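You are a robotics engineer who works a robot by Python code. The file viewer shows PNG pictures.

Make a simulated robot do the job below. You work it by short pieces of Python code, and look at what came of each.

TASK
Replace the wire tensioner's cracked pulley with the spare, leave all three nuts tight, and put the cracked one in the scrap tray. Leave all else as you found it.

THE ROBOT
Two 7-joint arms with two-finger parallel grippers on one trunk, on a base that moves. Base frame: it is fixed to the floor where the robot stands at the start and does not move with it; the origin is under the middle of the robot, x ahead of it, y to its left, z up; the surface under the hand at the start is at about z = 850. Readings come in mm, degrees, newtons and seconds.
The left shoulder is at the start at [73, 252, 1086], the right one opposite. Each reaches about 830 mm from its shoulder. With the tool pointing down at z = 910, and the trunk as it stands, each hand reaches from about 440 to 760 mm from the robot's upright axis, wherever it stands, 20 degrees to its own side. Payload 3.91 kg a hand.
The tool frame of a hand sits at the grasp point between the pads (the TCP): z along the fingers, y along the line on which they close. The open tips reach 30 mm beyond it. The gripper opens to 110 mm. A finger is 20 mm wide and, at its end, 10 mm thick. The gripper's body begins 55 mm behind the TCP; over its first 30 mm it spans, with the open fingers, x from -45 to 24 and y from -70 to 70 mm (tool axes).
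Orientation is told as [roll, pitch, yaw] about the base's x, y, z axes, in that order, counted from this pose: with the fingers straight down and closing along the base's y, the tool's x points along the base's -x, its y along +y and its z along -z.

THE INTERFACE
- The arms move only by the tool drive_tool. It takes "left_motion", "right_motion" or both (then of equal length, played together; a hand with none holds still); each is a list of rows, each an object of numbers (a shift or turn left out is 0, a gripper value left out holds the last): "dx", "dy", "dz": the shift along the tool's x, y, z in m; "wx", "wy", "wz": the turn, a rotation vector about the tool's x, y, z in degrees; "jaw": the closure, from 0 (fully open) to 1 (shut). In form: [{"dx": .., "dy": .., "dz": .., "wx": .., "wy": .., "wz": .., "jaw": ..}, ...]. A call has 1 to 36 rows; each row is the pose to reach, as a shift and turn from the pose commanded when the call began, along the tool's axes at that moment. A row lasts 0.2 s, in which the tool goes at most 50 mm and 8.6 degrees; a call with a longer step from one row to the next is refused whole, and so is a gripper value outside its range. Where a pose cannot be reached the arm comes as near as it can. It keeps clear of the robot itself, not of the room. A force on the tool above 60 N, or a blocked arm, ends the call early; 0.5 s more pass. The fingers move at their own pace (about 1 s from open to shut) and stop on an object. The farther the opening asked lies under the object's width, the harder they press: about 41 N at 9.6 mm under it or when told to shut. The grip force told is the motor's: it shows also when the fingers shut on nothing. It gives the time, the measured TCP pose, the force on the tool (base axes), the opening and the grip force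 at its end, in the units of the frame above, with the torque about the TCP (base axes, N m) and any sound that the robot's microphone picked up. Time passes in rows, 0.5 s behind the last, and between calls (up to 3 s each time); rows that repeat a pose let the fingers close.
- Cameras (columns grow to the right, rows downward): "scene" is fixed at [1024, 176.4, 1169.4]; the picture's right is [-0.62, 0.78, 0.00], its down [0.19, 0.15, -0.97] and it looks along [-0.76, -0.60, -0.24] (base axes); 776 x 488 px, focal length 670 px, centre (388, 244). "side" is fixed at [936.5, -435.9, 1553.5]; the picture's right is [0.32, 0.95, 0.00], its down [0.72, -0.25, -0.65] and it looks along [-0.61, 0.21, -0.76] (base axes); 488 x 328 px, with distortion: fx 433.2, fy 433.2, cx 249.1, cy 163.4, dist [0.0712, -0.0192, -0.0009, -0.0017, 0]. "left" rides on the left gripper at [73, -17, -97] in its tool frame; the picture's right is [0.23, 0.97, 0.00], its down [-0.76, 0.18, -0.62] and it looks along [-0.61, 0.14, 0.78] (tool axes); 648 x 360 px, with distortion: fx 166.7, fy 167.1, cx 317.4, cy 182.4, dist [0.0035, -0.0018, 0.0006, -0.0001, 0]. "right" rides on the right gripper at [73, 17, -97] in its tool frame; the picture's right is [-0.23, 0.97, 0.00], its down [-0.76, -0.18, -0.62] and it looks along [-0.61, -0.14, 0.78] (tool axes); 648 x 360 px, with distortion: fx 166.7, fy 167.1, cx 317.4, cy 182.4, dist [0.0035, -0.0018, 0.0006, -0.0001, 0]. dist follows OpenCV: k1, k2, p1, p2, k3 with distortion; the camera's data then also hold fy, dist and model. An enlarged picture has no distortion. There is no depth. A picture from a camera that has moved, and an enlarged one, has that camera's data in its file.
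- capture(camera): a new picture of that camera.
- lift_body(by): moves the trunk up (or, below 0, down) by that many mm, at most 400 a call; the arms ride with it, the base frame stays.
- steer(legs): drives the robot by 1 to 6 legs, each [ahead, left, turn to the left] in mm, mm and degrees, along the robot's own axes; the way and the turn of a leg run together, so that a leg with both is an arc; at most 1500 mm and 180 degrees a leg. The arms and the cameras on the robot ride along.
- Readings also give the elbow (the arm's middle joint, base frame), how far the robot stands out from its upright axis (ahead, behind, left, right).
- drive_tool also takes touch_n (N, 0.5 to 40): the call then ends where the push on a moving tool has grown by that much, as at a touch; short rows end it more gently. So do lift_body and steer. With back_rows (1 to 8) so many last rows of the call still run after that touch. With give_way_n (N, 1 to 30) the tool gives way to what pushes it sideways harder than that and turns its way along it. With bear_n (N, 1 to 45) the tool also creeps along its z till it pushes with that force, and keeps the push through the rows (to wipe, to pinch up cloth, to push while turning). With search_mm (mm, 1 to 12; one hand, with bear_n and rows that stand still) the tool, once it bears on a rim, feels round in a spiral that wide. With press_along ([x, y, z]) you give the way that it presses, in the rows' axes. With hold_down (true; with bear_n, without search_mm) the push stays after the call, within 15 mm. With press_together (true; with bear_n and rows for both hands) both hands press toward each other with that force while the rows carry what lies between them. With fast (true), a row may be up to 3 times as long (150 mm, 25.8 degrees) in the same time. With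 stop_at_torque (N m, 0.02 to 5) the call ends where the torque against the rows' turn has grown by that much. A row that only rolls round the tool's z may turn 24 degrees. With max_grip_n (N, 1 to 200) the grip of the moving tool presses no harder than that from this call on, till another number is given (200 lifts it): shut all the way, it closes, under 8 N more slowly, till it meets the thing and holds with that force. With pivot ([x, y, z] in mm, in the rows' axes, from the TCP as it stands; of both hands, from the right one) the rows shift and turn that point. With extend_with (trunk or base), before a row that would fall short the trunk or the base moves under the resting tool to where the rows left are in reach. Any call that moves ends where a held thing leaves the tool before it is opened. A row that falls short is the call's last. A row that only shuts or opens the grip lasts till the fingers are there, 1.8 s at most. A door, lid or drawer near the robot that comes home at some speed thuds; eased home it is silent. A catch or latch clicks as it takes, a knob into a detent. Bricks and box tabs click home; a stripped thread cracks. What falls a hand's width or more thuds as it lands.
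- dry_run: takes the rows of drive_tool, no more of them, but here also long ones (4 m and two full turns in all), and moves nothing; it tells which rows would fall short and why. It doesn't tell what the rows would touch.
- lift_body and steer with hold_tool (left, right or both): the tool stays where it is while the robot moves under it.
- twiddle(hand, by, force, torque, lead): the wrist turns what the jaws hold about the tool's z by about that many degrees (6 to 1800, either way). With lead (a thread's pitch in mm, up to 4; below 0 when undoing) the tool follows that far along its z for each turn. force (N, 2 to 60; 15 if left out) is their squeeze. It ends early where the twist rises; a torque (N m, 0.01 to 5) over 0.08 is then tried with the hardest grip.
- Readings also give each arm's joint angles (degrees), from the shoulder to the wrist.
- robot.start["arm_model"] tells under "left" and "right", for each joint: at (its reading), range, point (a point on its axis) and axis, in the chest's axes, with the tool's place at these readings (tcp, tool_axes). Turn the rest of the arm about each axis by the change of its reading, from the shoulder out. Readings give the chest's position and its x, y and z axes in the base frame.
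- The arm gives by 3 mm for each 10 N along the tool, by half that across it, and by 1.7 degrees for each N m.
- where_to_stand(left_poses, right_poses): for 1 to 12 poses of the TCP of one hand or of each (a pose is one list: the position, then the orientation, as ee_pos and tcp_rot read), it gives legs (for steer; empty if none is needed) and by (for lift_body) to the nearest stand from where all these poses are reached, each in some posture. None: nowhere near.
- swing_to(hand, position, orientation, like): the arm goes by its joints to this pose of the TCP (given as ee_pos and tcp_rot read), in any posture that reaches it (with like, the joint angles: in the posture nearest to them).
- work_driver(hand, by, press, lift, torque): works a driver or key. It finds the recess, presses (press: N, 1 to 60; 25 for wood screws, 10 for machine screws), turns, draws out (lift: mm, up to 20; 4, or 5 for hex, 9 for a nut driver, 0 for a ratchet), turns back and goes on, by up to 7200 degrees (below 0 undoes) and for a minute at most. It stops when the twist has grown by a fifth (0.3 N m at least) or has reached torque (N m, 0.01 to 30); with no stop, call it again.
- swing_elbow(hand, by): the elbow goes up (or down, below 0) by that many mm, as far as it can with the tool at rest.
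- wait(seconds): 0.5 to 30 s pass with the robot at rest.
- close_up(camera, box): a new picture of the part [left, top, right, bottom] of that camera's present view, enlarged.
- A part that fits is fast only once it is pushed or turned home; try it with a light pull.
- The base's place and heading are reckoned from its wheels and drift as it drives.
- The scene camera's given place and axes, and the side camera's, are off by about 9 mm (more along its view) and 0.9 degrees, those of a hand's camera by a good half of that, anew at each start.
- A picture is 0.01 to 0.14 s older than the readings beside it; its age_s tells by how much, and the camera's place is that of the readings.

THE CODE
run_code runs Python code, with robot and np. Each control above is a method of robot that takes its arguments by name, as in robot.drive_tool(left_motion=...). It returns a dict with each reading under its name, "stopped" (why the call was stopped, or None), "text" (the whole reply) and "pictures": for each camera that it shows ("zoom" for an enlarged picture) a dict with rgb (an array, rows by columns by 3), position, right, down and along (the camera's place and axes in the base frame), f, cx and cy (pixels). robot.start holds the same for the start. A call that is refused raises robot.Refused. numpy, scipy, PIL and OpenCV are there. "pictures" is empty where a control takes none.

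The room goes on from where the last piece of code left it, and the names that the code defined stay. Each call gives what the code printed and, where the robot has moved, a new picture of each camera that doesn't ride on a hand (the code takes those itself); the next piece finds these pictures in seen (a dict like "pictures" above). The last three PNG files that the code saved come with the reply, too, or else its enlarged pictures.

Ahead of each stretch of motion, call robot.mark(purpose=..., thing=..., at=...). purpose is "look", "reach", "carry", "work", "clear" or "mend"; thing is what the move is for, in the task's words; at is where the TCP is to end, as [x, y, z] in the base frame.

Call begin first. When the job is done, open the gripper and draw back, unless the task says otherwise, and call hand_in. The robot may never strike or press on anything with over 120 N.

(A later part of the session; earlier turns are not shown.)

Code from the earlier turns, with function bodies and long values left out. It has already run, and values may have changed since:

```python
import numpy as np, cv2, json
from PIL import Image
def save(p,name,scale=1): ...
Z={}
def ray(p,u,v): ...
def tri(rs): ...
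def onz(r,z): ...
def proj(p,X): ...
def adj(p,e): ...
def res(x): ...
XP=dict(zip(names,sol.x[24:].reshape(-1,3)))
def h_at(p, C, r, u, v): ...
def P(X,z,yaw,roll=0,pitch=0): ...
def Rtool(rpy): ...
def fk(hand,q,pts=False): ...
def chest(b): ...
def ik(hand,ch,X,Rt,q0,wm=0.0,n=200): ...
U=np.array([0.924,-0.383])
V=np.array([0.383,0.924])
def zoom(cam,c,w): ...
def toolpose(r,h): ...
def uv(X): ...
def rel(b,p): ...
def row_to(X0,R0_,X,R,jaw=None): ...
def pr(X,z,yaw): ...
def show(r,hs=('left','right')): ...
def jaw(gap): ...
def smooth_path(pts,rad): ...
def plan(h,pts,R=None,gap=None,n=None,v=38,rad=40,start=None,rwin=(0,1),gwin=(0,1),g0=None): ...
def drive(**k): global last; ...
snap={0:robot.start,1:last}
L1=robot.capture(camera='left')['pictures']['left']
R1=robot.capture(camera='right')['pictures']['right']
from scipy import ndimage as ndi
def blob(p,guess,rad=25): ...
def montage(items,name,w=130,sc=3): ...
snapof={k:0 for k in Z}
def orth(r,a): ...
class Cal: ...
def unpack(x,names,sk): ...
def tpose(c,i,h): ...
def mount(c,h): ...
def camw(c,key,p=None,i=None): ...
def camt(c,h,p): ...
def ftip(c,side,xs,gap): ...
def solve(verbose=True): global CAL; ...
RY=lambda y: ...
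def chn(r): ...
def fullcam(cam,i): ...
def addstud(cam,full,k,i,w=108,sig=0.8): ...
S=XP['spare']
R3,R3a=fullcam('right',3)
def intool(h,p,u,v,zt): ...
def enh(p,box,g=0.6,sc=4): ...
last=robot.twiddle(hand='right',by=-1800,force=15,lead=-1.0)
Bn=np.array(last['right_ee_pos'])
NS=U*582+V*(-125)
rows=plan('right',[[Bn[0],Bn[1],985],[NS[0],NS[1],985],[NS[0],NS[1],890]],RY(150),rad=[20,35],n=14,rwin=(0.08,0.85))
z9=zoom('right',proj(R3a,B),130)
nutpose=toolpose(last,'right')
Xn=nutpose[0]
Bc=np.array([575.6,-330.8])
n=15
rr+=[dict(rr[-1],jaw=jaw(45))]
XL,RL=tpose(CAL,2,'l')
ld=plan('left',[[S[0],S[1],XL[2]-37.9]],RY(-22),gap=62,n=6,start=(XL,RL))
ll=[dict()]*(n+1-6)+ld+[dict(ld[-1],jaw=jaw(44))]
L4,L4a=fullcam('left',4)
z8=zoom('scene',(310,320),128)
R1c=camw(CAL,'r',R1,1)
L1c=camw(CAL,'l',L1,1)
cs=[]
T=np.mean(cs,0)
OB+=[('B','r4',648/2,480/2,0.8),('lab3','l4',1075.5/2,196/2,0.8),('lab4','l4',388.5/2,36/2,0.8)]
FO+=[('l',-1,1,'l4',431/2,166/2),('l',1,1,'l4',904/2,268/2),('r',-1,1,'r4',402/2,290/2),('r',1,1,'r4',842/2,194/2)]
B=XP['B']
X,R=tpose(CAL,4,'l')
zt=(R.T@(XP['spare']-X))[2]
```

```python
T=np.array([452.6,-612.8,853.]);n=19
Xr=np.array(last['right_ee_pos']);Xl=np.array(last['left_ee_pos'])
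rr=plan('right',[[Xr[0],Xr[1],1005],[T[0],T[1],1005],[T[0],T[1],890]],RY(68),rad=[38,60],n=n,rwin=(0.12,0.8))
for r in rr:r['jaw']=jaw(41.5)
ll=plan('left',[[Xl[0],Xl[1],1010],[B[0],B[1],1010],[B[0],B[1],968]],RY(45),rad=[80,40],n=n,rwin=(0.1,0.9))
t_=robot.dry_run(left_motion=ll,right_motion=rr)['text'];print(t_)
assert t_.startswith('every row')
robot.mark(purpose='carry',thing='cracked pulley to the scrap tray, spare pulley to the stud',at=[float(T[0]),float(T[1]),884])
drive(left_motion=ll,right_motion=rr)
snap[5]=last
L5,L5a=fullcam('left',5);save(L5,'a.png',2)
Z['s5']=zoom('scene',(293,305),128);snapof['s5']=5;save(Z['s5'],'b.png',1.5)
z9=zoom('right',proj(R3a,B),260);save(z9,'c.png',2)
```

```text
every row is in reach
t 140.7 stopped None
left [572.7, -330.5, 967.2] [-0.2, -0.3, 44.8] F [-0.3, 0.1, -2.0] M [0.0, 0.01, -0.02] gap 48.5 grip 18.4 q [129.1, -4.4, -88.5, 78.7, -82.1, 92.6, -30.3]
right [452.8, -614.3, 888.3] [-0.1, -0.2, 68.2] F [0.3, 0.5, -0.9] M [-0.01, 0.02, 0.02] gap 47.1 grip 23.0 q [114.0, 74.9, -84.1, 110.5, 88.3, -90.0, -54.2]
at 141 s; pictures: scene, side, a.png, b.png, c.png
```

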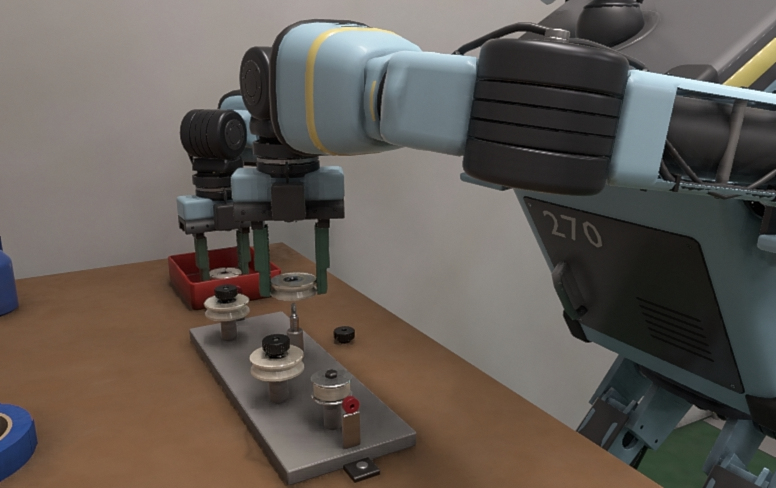

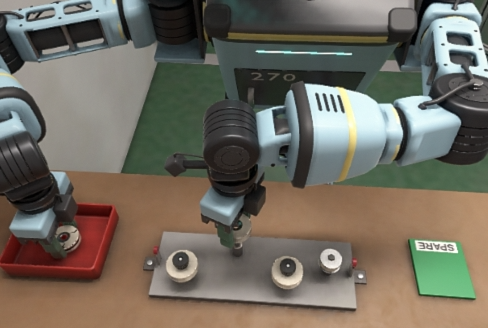

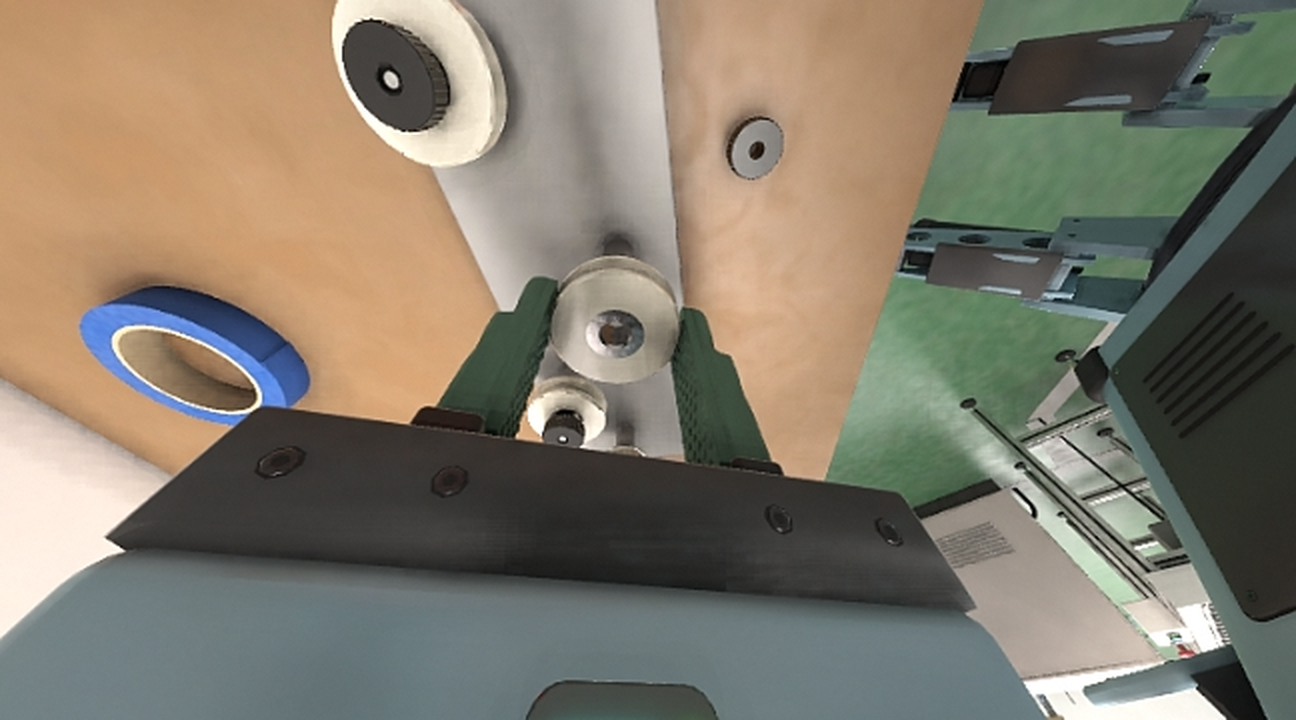

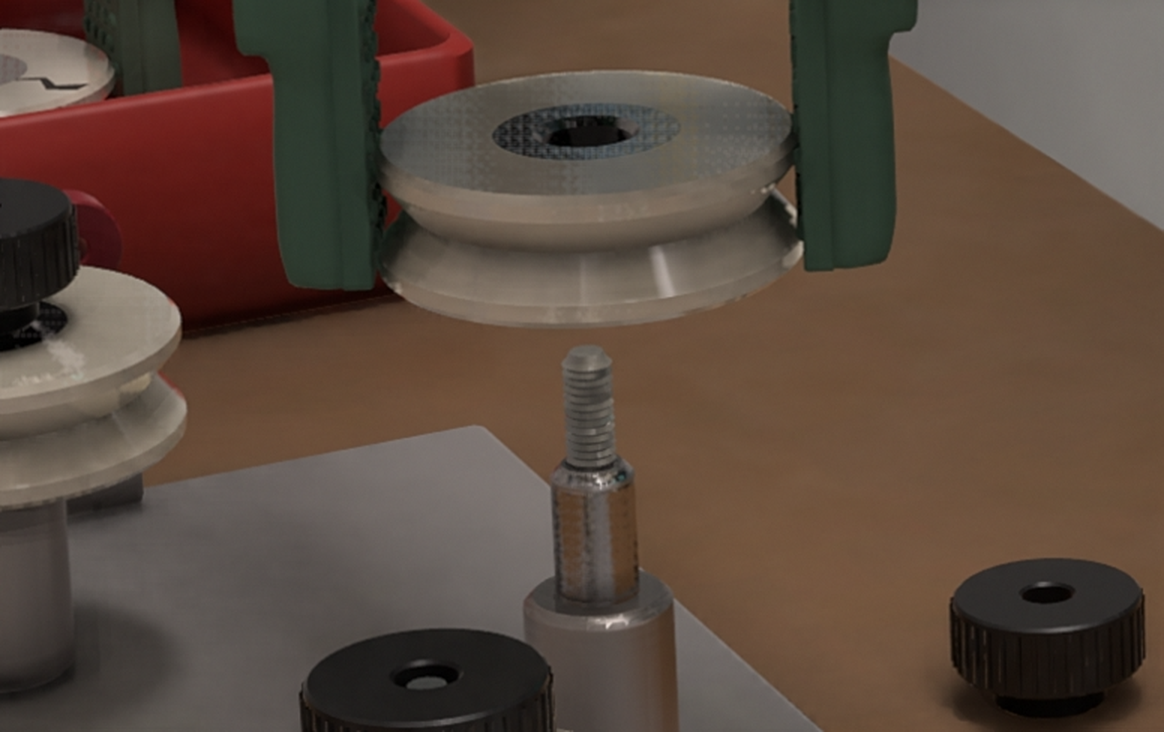

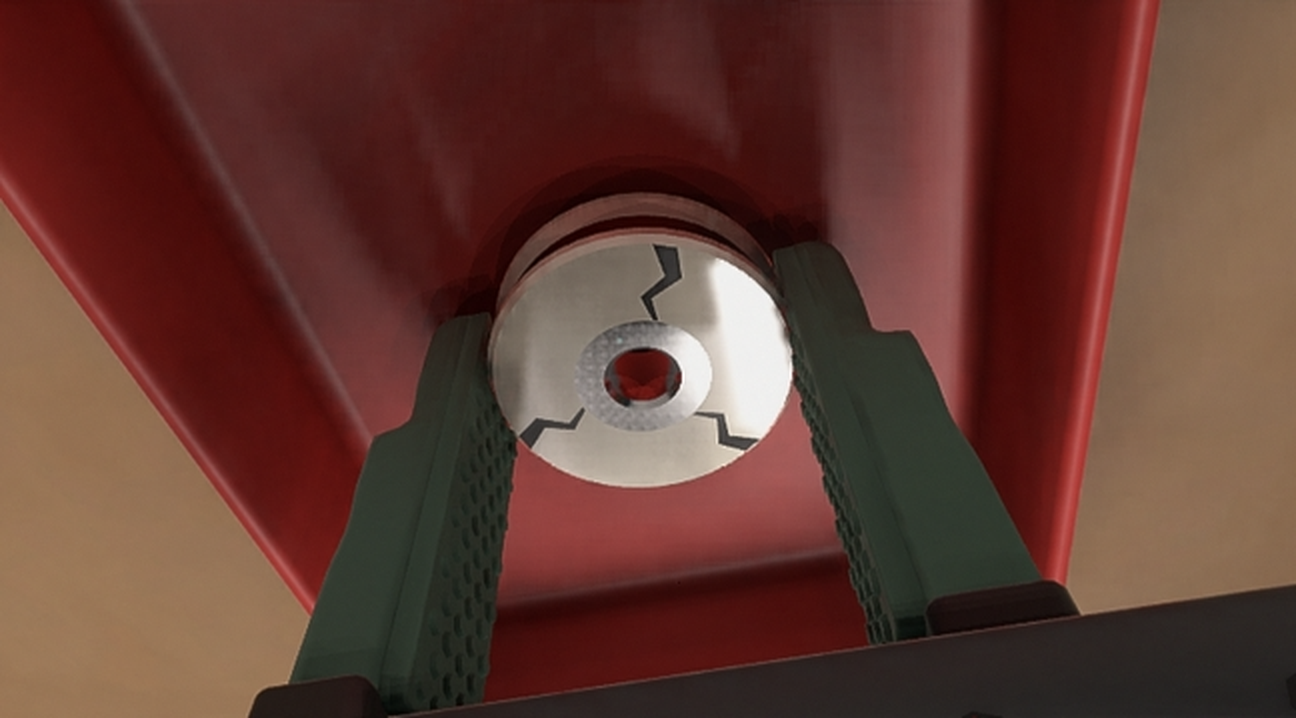

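```python
items=[]
for k in 'AC': addstud('left',L5a,k,5,w=140 if k=='A' else 108,sig=1.0)
Z['l5']=zoom('left',proj(L4a,S),170);snapof['l5']=5;save(Z['l5'],'a.png',2)
Z['d5']=zoom('side',(236,236),82);snapof['d5']=5;save(Z['d5'],'b.png',2)
montage(items,'c.png')
```

```text
l5A [325.2 181.4] None
l5C [324. 180.] (np.float64(4.702972234018201), array([325.68518519, 184.34722222]), 216)
at 141 s; pictures: a.png, b.png, c.png
```

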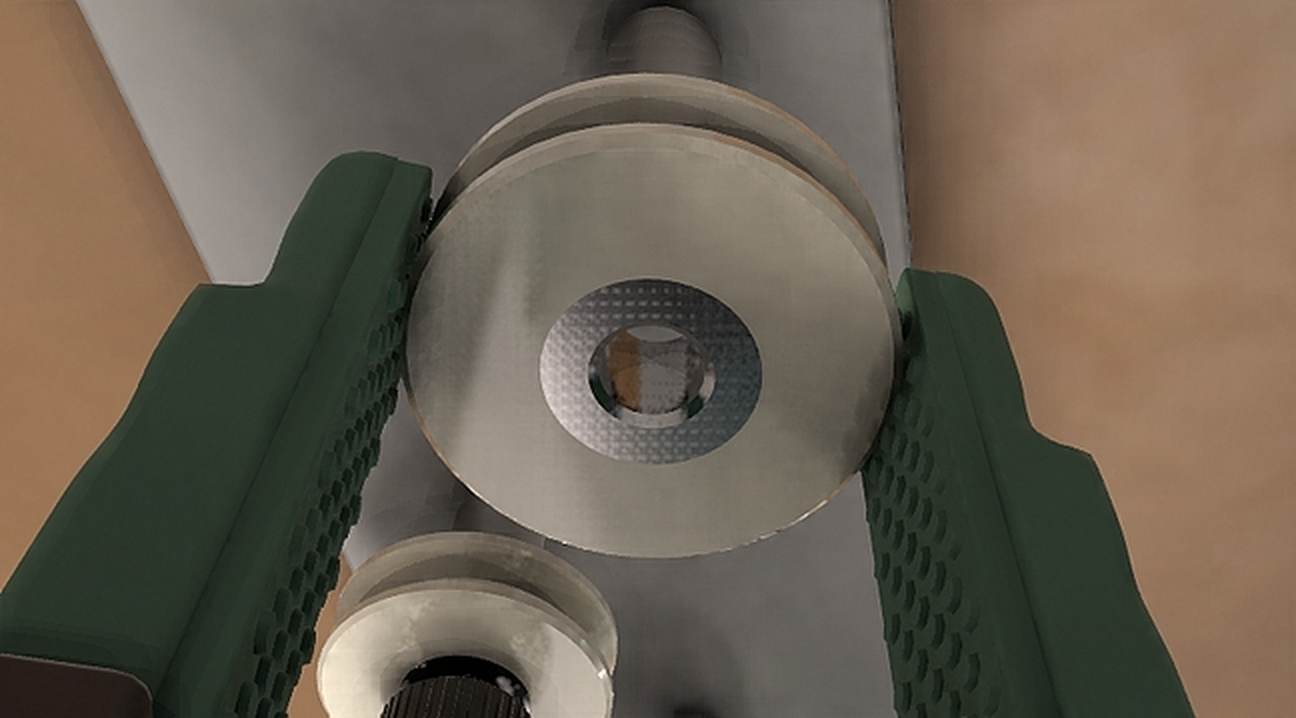

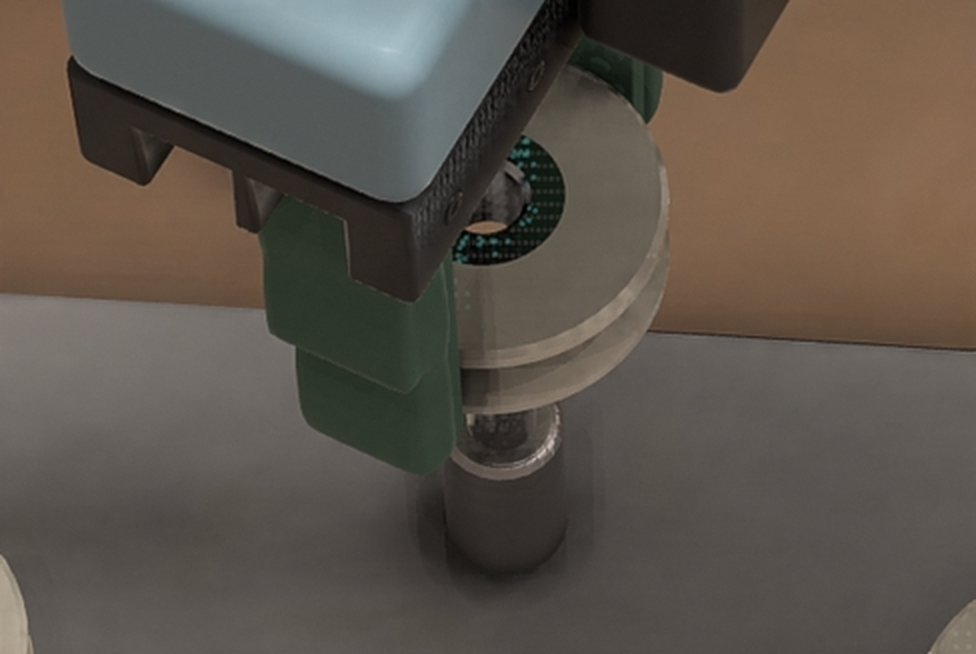

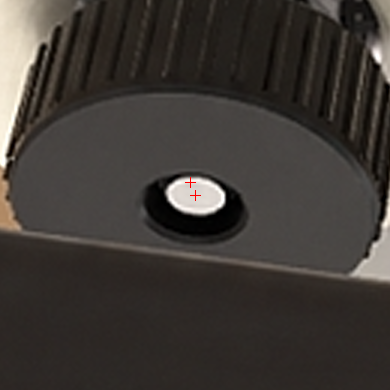

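```python
def blob2(p,guess,R_=45):
    g=cv2.cvtColor(np.asarray(p['rgb']).astype(np.uint8),cv2.COLOR_RGB2GRAY).astype(float);g=cv2.GaussianBlur(g,(0,0),0.8)
    yy,xx=np.mgrid[:g.shape[0],:g.shape[1]];w=np.hypot(xx-guess[0],yy-guess[1])<R_
    m=(g>(np.percentile(g[w],10)+np.percentile(g[w],99))/2)&w;lab,n=ndi.label(m)
    i=1+np.argmax(ndi.sum(m,lab,range(1,n+1)));return np.array(ndi.center_of_mass(lab==i))[::-1],int((lab==i).sum())
cA,nA=blob2(Z['l5A'],(325,181));print(cA,nA)
OB.append(('A','l5A',*cA,1.5))
XP['sp5']=np.array([573.,-330.5,952.5])
OB+=[('sp5','s5',586.5/1.5,131/1.5,1),('sp5','l5',651.5/2,374.5/2,0.8),('sp5','d5',487/2,196/2,1.5),('B','s5',586/1.5,351/1.5,1)]
FO+=[('l',-1,-1,'s5',372/1.5,290/1.5),('l',1,-1,'s5',805/1.5,271/1.5)]
solve();B=XP['B'];A=XP['A'];C=XP['C']
X,R=tpose(CAL,5,'l');print('sp5',XP['sp5'].round(2),'tool',X.round(2),'sp in tool',(R.T@(XP['sp5']-X)).round(2),'offset to stud',(B-XP['sp5']).round(2), 'z axis',R[:,2].round(4))
montage([(Z['l5A'],cA,[cA])],'c.png')
```

```text
[324.13970588 182.65756303] 952
rms 0.49 fg [-0.36  0.81 -0.06] b0 [ 0.1  -1.56  0.47]
s [ -7.07  -2.66 -12.45  -1.36  -0.73   0.31]
d [ 6.49 -2.48  7.93 -0.45 -0.27 -0.29]
r [-4.5  -5.88  1.11  0.09  0.3   0.6 ]
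l [ 5.99 -0.35  8.22 -0.12  0.57  0.16]
A [ 589.4 -428.   925.3] [0.39 0.38 0.64]
B [ 575.4 -330.5  925.2] [0.34 0.34 0.62]
C [ 653.8 -270.9  925.3] [0.41 0.37 0.65]
spare [697.9  -7.4 873.5] [0.6  0.48 0.79]
lab1 [648.2 -19.8 857.8] [0.54 0.45 0.76]
pNR [ 491.5 -445.9  862.7] [0.53 0.55 0.7 ]
boltR [ 540.4 -480.   857.2] [0.64 0.65 0.77]
{(0, 'l'): [-0.2, -0.1, 0.1, -0.1, 0.0, -0.0], (0, 'r'): [0.2, 0.0, -0.0, -0.0, -0.0, 0.0], (1, 'l'): [0.2, 0.3, 0.7, 0.1, -0.1, -0.0], (1, 'r'): [-0.4, 0.3, 0.0, 0.0, 0.0, 0.0], (2, 'l'): [0.8, -0.3, 0.1, -0.0, -0.0, 0.0], (2, 'r'): [-0.3, 0.0, -0.1, 0.0, 0.0, 0.0], (4, 'l'): [-1.1, 0.0, -0.2, 0.0, 0.0, -0.0], (4, 'r'): [0.3, 0.0, -0.0, 0.0, -0.0, 0.0], (5, 'l'): [0.4, -0.3, -0.7, 0.0, 0.0, -0.0]}
sp5 [ 573.15 -330.96  951.64] tool [ 573.08 -330.85  966.47] sp in tool [ 0.1  -0.09 14.83] offset to stud [  2.29   0.48 -26.42] z axis [ 0.0055  0.0017 -1.    ]
at 141 s; pictures: c.png
```

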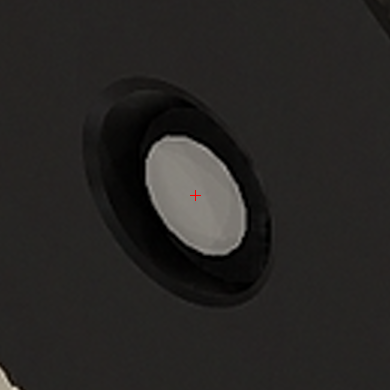

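```python
X,R=tpose(CAL,5,'l');Rt_=RY(45);ex=np.array([B[0],B[1]])-(Rt_@np.array([0.1,-0.09,14.83]))[:2]
rows=[row_to(X,R,[ex[0],ex[1],z],Rt_) for z in (963,958,953,948,944,941,938,935,932,929.5,927.5,926,924.5,923,921.5)]
robot.mark(purpose='carry',thing='spare pulley',at=[float(ex[0]),float(ex[1]),926])
drive(left_motion=rows,touch_n=7)
z8=zoom('scene',(293,312),128);save(z8,'a.png',1.5)
z9=zoom('left',proj(L4a,S),170);save(z9,'b.png',2)
```

```text
t 144.5 stopped stopped in row 15 (left hand): the force on the tool changed by as much as was asked; the commanded pose now lies on the row's line, as far along as the tool got
left [576.4, -330.8, 925.2] [0.3, 0.1, 45.3] F [0.1, -0.3, 0.4] M [-0.01, -0.02, 0.01] gap 48.5 grip 18.4 q [125.3, -4.0, -91.1, 79.2, -84.7, 89.5, -30.0]
at 144 s; pictures: scene, side, a.png, b.png
```

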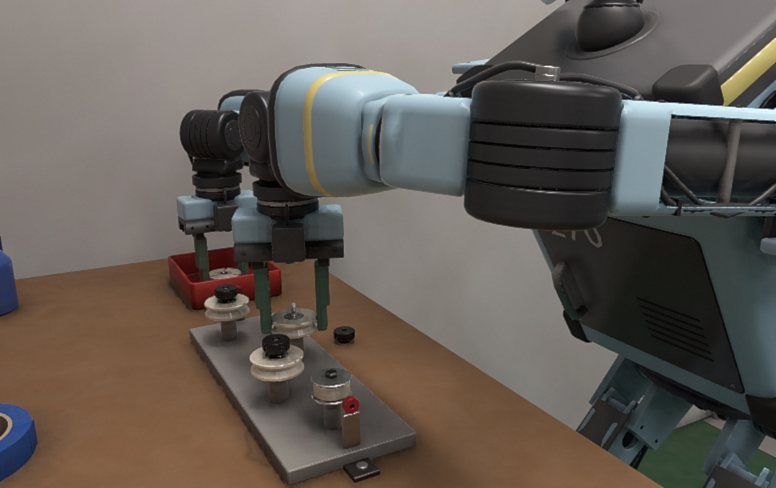

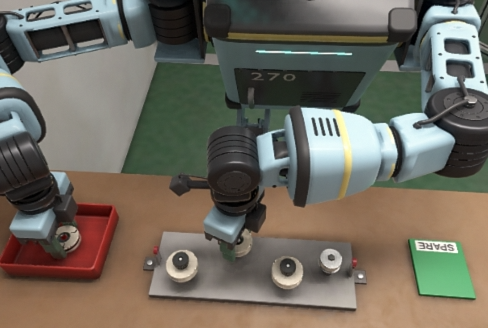

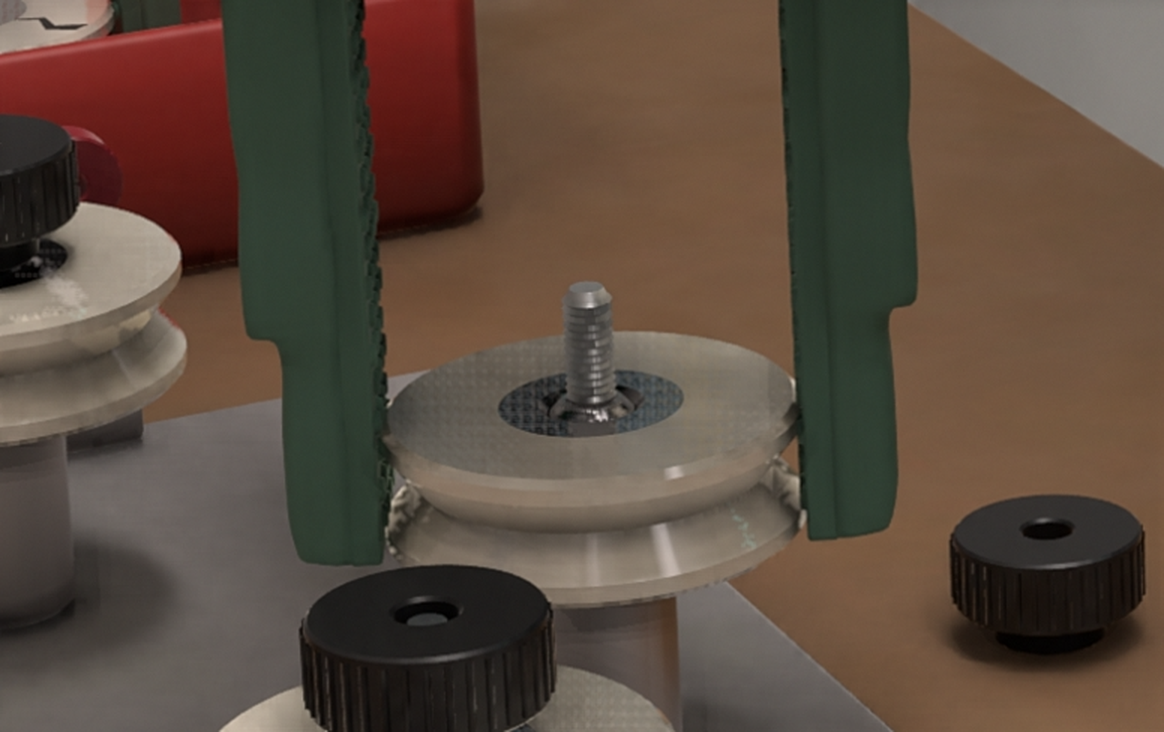

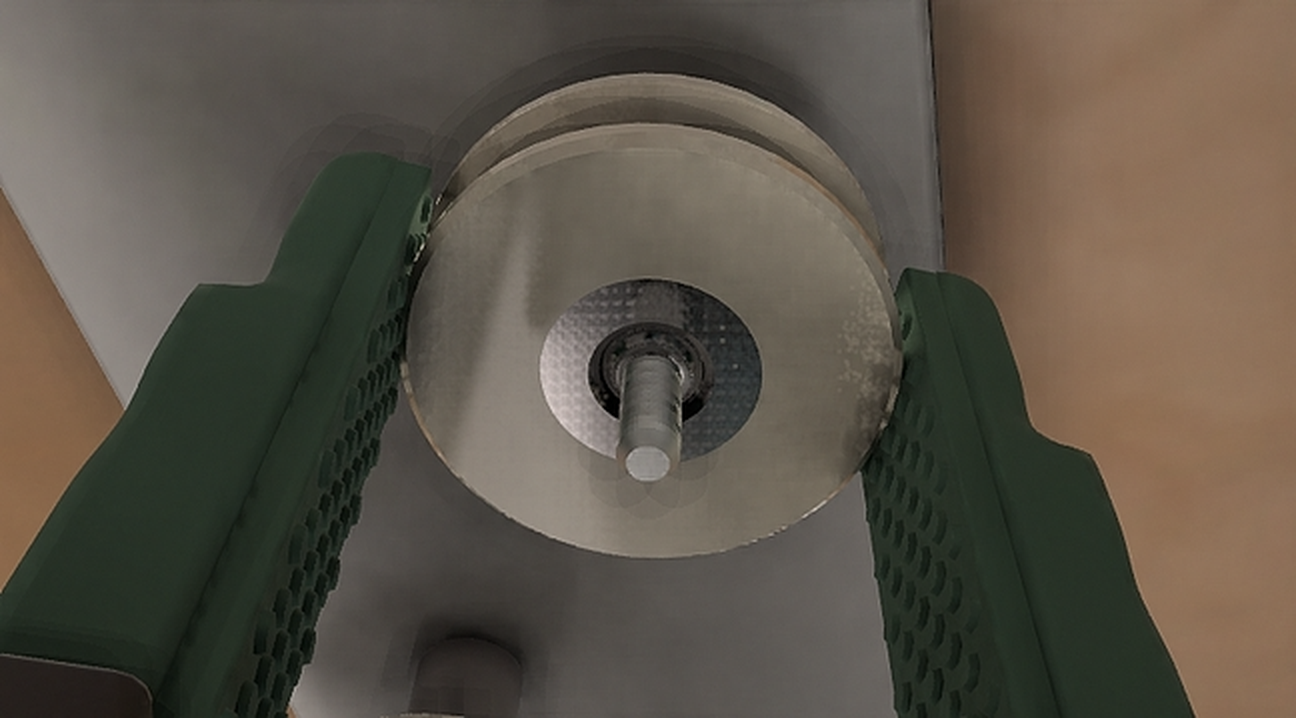

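```python
snap[6]=last;Z['l6']=z9;snapof['l6']=6
print('stud in left tool',intool('l',z9,648/2,464/2,0.3).round(2))
Xl,Rl=toolpose(last,'left')
robot.mark(purpose='clear',thing='spare pulley',at=[float(x) for x in Xl])
ll=[dict(jaw=jaw(60))]+plan('left',[[Xl[0],Xl[1],975],[C[0],C[1],975],[C[0],C[1],945]],RY(45),gap=40,g0=60,rad=[28,18],n=10,gwin=(0.3,0.7))
robot.mark(purpose='reach',thing='left nut',at=[float(C[0]),float(C[1]),945])
drive(left_motion=ll)
snap[7]=last;L7,L7a=fullcam('left',7);Z['l7']=zoom('left',proj(L7a,C),130);snapof['l7']=7;save(Z['l7'],'b.png',2)
c7,_=blob2(Z['l7'],proj(camw(CAL,'l7'),C),25);print(c7,'stud in tool',intool('l',Z['l7'],*c7,last['left_ee_pos'][2]-C[2]).round(2))
zC0=zoom('scene',(277,348),128);save(zC0,'a.png',1.5)
```

```text
stud in left tool [0.23 0.12 0.3 ]
t 147.4 stopped None
left [652.8, -269.6, 944.9] [0.1, -0.1, 44.9] F [0.0, 0.5, -0.4] M [0.01, 0.0, 0.02] gap 40.5 grip 0.0 q [126.1, 8.0, -89.5, 82.0, -84.7, 92.1, -39.4]
[328.19450801 183.1784897 ] stud in tool [-0.24 -0.83 19.58]
at 147 s; pictures: scene, side, b.png, a.png
```

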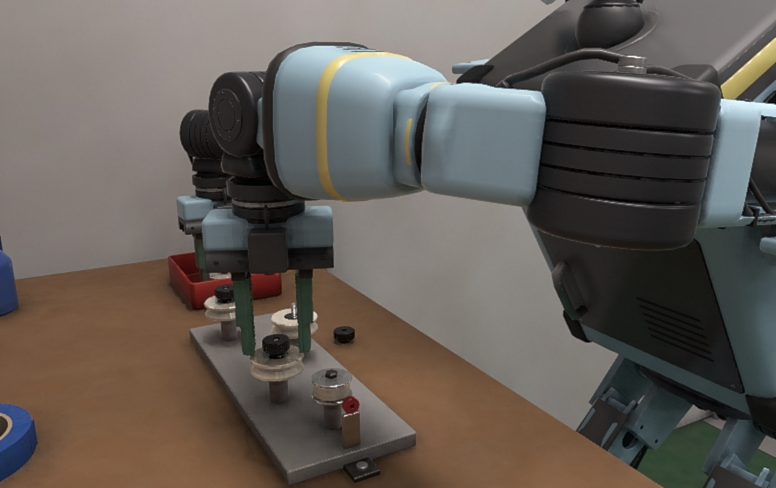

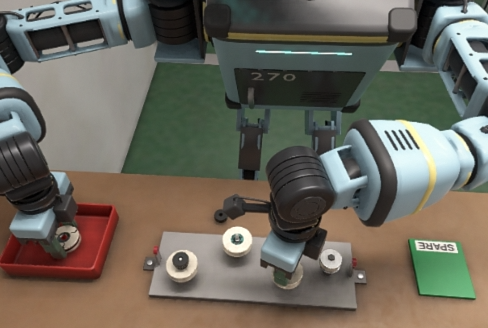

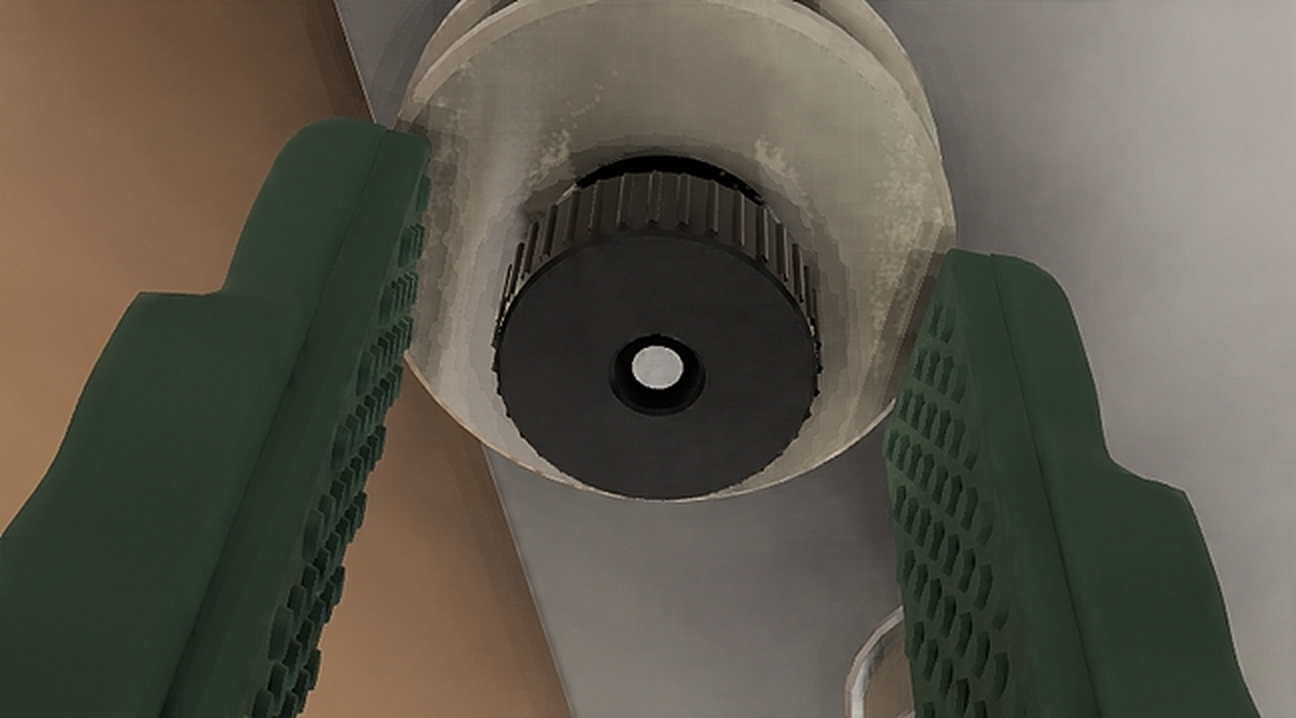

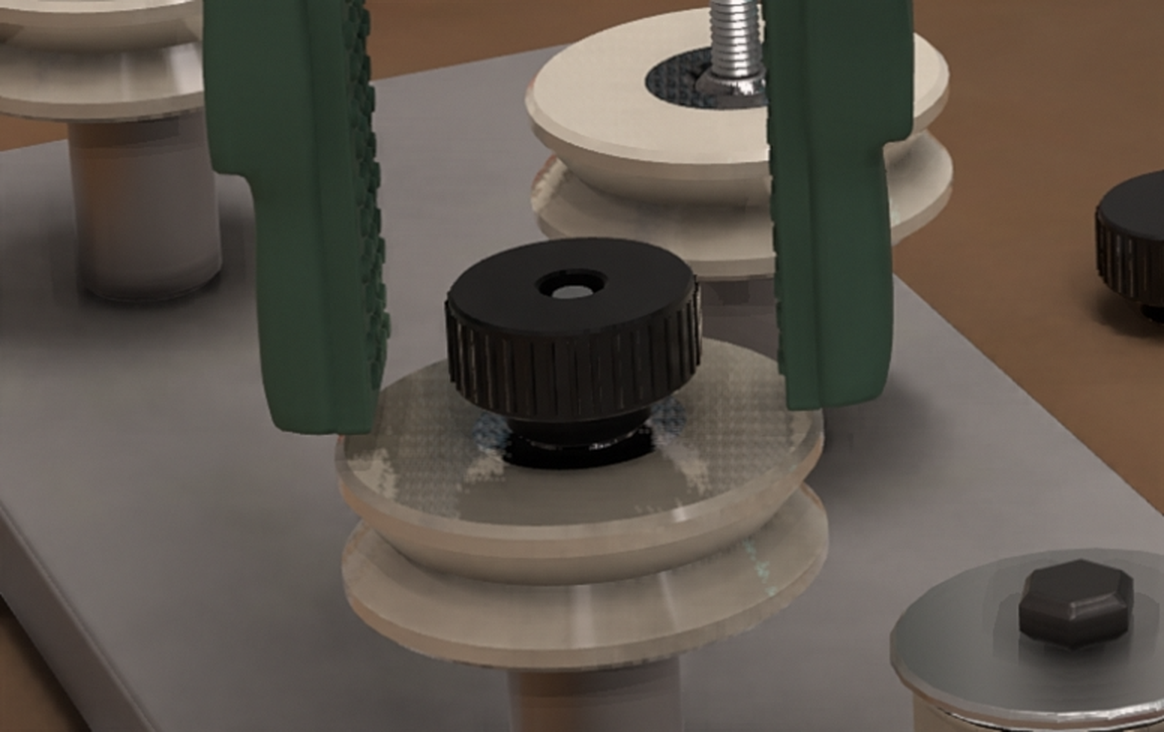

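```python
robot.mark(purpose='work',thing='left nut',at=[float(C[0]),float(C[1]),945])
drive(left_motion=[dict(dx=-0.0002,dy=-0.0008,jaw=jaw(32)),dict(dx=-0.0002,dy=-0.0008,jaw=1.0)])
zC0=zoom('scene',(277,348),128)
drive(left_motion=[dict(wz=2.5*k) for k in range(1,37)],stop_at_torque=0.27)
zC1=zoom('scene',(277,348),128)
Image.fromarray(np.vstack([enh(zC0,[280,170,490,320],sc=4),enh(zC1,[280,170,490,320],sc=4)])).save('b.png')
```

```text
t 148.4 stopped None
left [653.3, -270.0, 944.8] [0.1, 0.0, 45.0] F [0.0, 0.1, -0.2] M [-0.04, -0.01, 0.03] gap 23.6 grip 41.1 q [126.1, 7.9, -89.5, 81.9, -84.7, 92.1, -39.4]
t 149.2 stopped stopped in row 2 (left hand): the torque grew by the amount asked; the commanded pose is now the measured one
left [653.3, -270.0, 944.8] [0.2, 0.0, 43.8] F [0.1, 0.3, 0.6] M [-0.01, 0.01, -0.17] gap 23.5 grip 41.6 q [126.0, 7.9, -89.3, 81.9, -84.8, 92.2, -40.6]
at 149 s; pictures: scene, side, b.png
```

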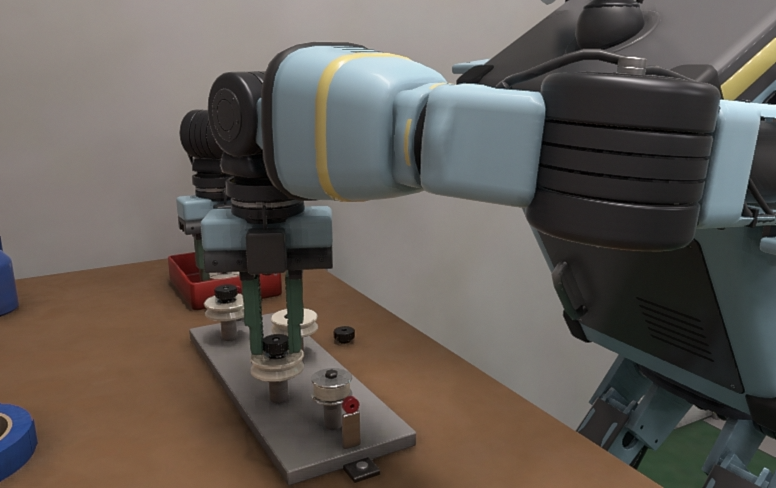

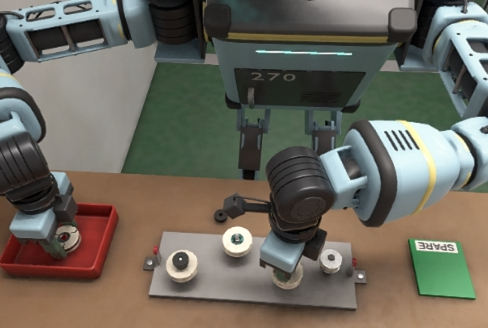

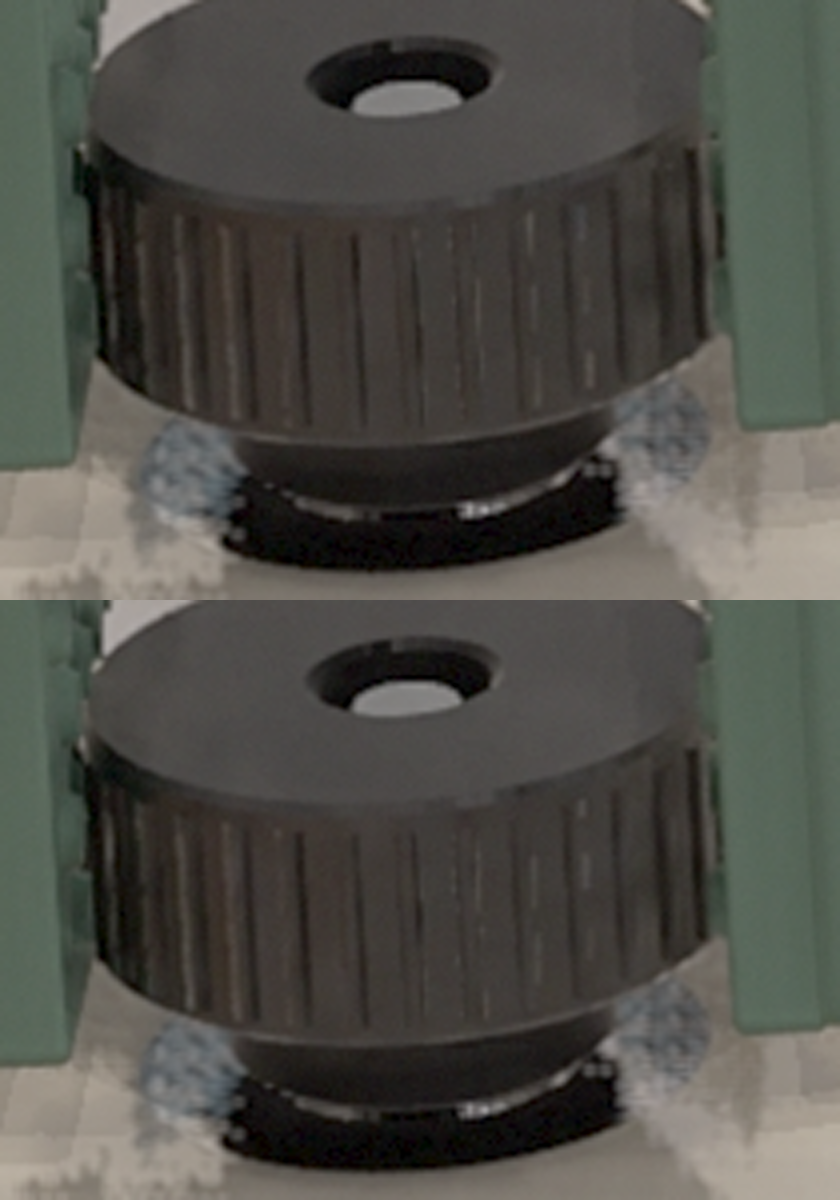

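```python
drive(left_motion=[dict(wz=4),dict(wz=8)])
zC2=zoom('scene',(277,348),128)
Image.fromarray(np.vstack([enh(zC1,[280,170,490,320],sc=4),enh(zC2,[280,170,490,320],sc=4)])).save('b.png')
```

```text
t 149.9 stopped None
left [653.2, -271.6, 944.8] [0.1, 0.0, 37.1] F [-1.6, -0.2, -0.3] M [-0.01, 0.0, 0.31] gap 23.8 grip 40.8 q [125.8, 7.9, -89.1, 81.8, -85.0, 92.4, -47.3]
at 150 s; pictures: scene, side, b.png
```

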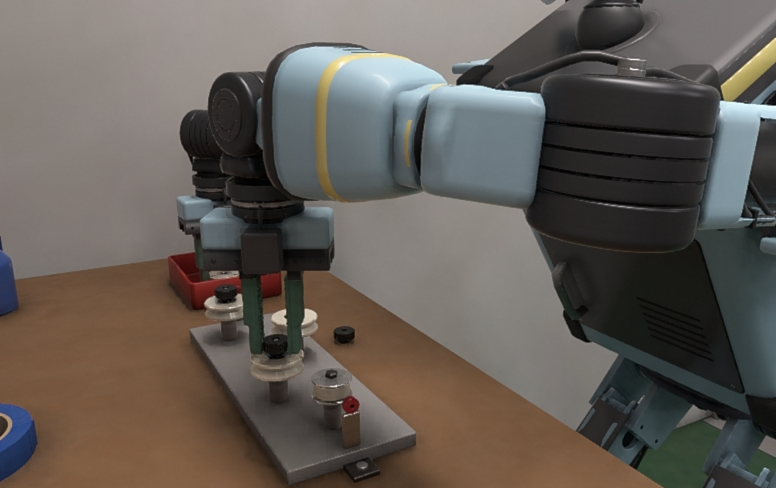

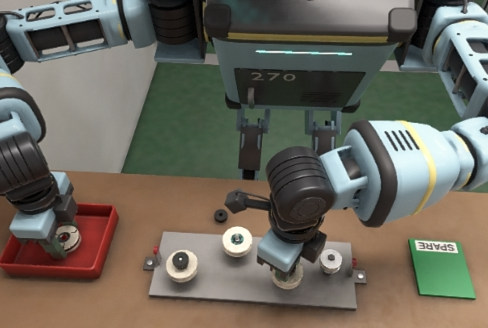

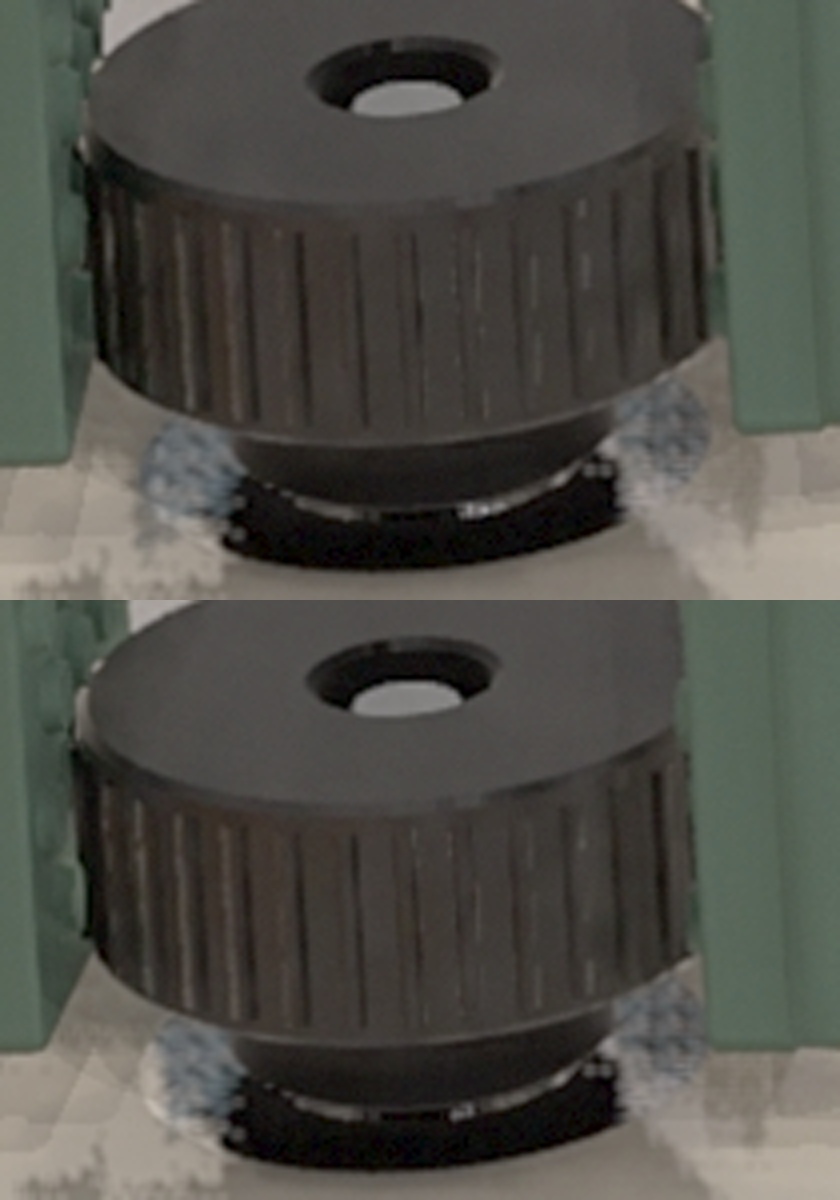

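```python
robot.mark(purpose='carry',thing='cracked pulley',at=[float(T[0]),float(T[1]),882])
drive(right_motion=[dict(dz=0.001*k) for k in (2,4,5.5,7,8.5,10)],touch_n=2)
assert last['stopped'] is not None
Xl,Rl=toolpose(last,'left');Xr,Rr=toolpose(last,'right');n=17
rr=[dict(jaw=jaw(60))]+plan('right',[[Xr[0],Xr[1],990],[A[0],A[1],990],[A[0],A[1],945]],RY(48),gap=38,g0=60,rad=[55,30],n=n,rwin=(0.2,0.85),gwin=(0.3,0.8))
ll=[dict(jaw=jaw(42))]+plan('left',[[Xl[0],Xl[1],1010],[630,0,1060]],RY(0),gap=110,g0=42,rad=45,n=n-2,rwin=(0.15,1),gwin=(0.15,0.9))
ll+=[ll[-1]]*2
t_=robot.dry_run(left_motion=ll,right_motion=rr)['text'];print(t_);assert t_.startswith('every row')
robot.mark(purpose='reach',thing='right nut',at=[float(A[0]),float(A[1]),945])
drive(left_motion=ll,right_motion=rr)
snap[8]=last;R8,R8a=fullcam('right',8);Z['r8']=zoom('right',proj(R3a,B),130);snapof['r8']=8;save(Z['r8'],'b.png',2)
c8,_=blob2(Z['r8'],proj(camw(CAL,'r8'),A),25);print(c8,'stud in tool',intool('r',Z['r8'],*c8,last['right_ee_pos'][2]-A[2]).round(2))
zA0=zoom('scene',(227,298),128);save(zA0,'a.png',1.5)
```

```text
t 151.2 stopped stopped in row 4 (right hand): the force on the tool changed by as much as was asked; the commanded pose now lies on the row's line, as far along as the tool got
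right [453.8, -613.0, 885.8] [-0.1, -0.2, 68.2] F [0.0, -0.2, -0.5] M [0.01, 0.03, 0.02] gap 47.1 grip 23.3 q [113.5, 74.8, -84.2, 110.3, 88.1, -89.5, -54.2]
every row is in reach
t 155.5 stopped None
left [631.5, 1.5, 1060.1] [0.1, 0.2, 0.1] F [-0.4, -0.2, 0.4] M [0.0, -0.01, -0.02] gap 109.5 grip 0.0 q [136.9, 52.7, -78.3, 122.0, -67.5, 105.2, -85.0]
right [589.1, -428.5, 944.7] [-0.1, 0.2, 48.2] F [0.9, 0.9, 1.3] M [-0.03, 0.0, -0.02] gap 37.8 grip 0.2 q [120.2, 40.1, -82.0, 102.2, 91.4, -97.9, -7.4]
[315.09137056 191.55329949] stud in tool [-1.22 -0.68 19.37]
at 156 s; pictures: scene, side, b.png, a.png
```

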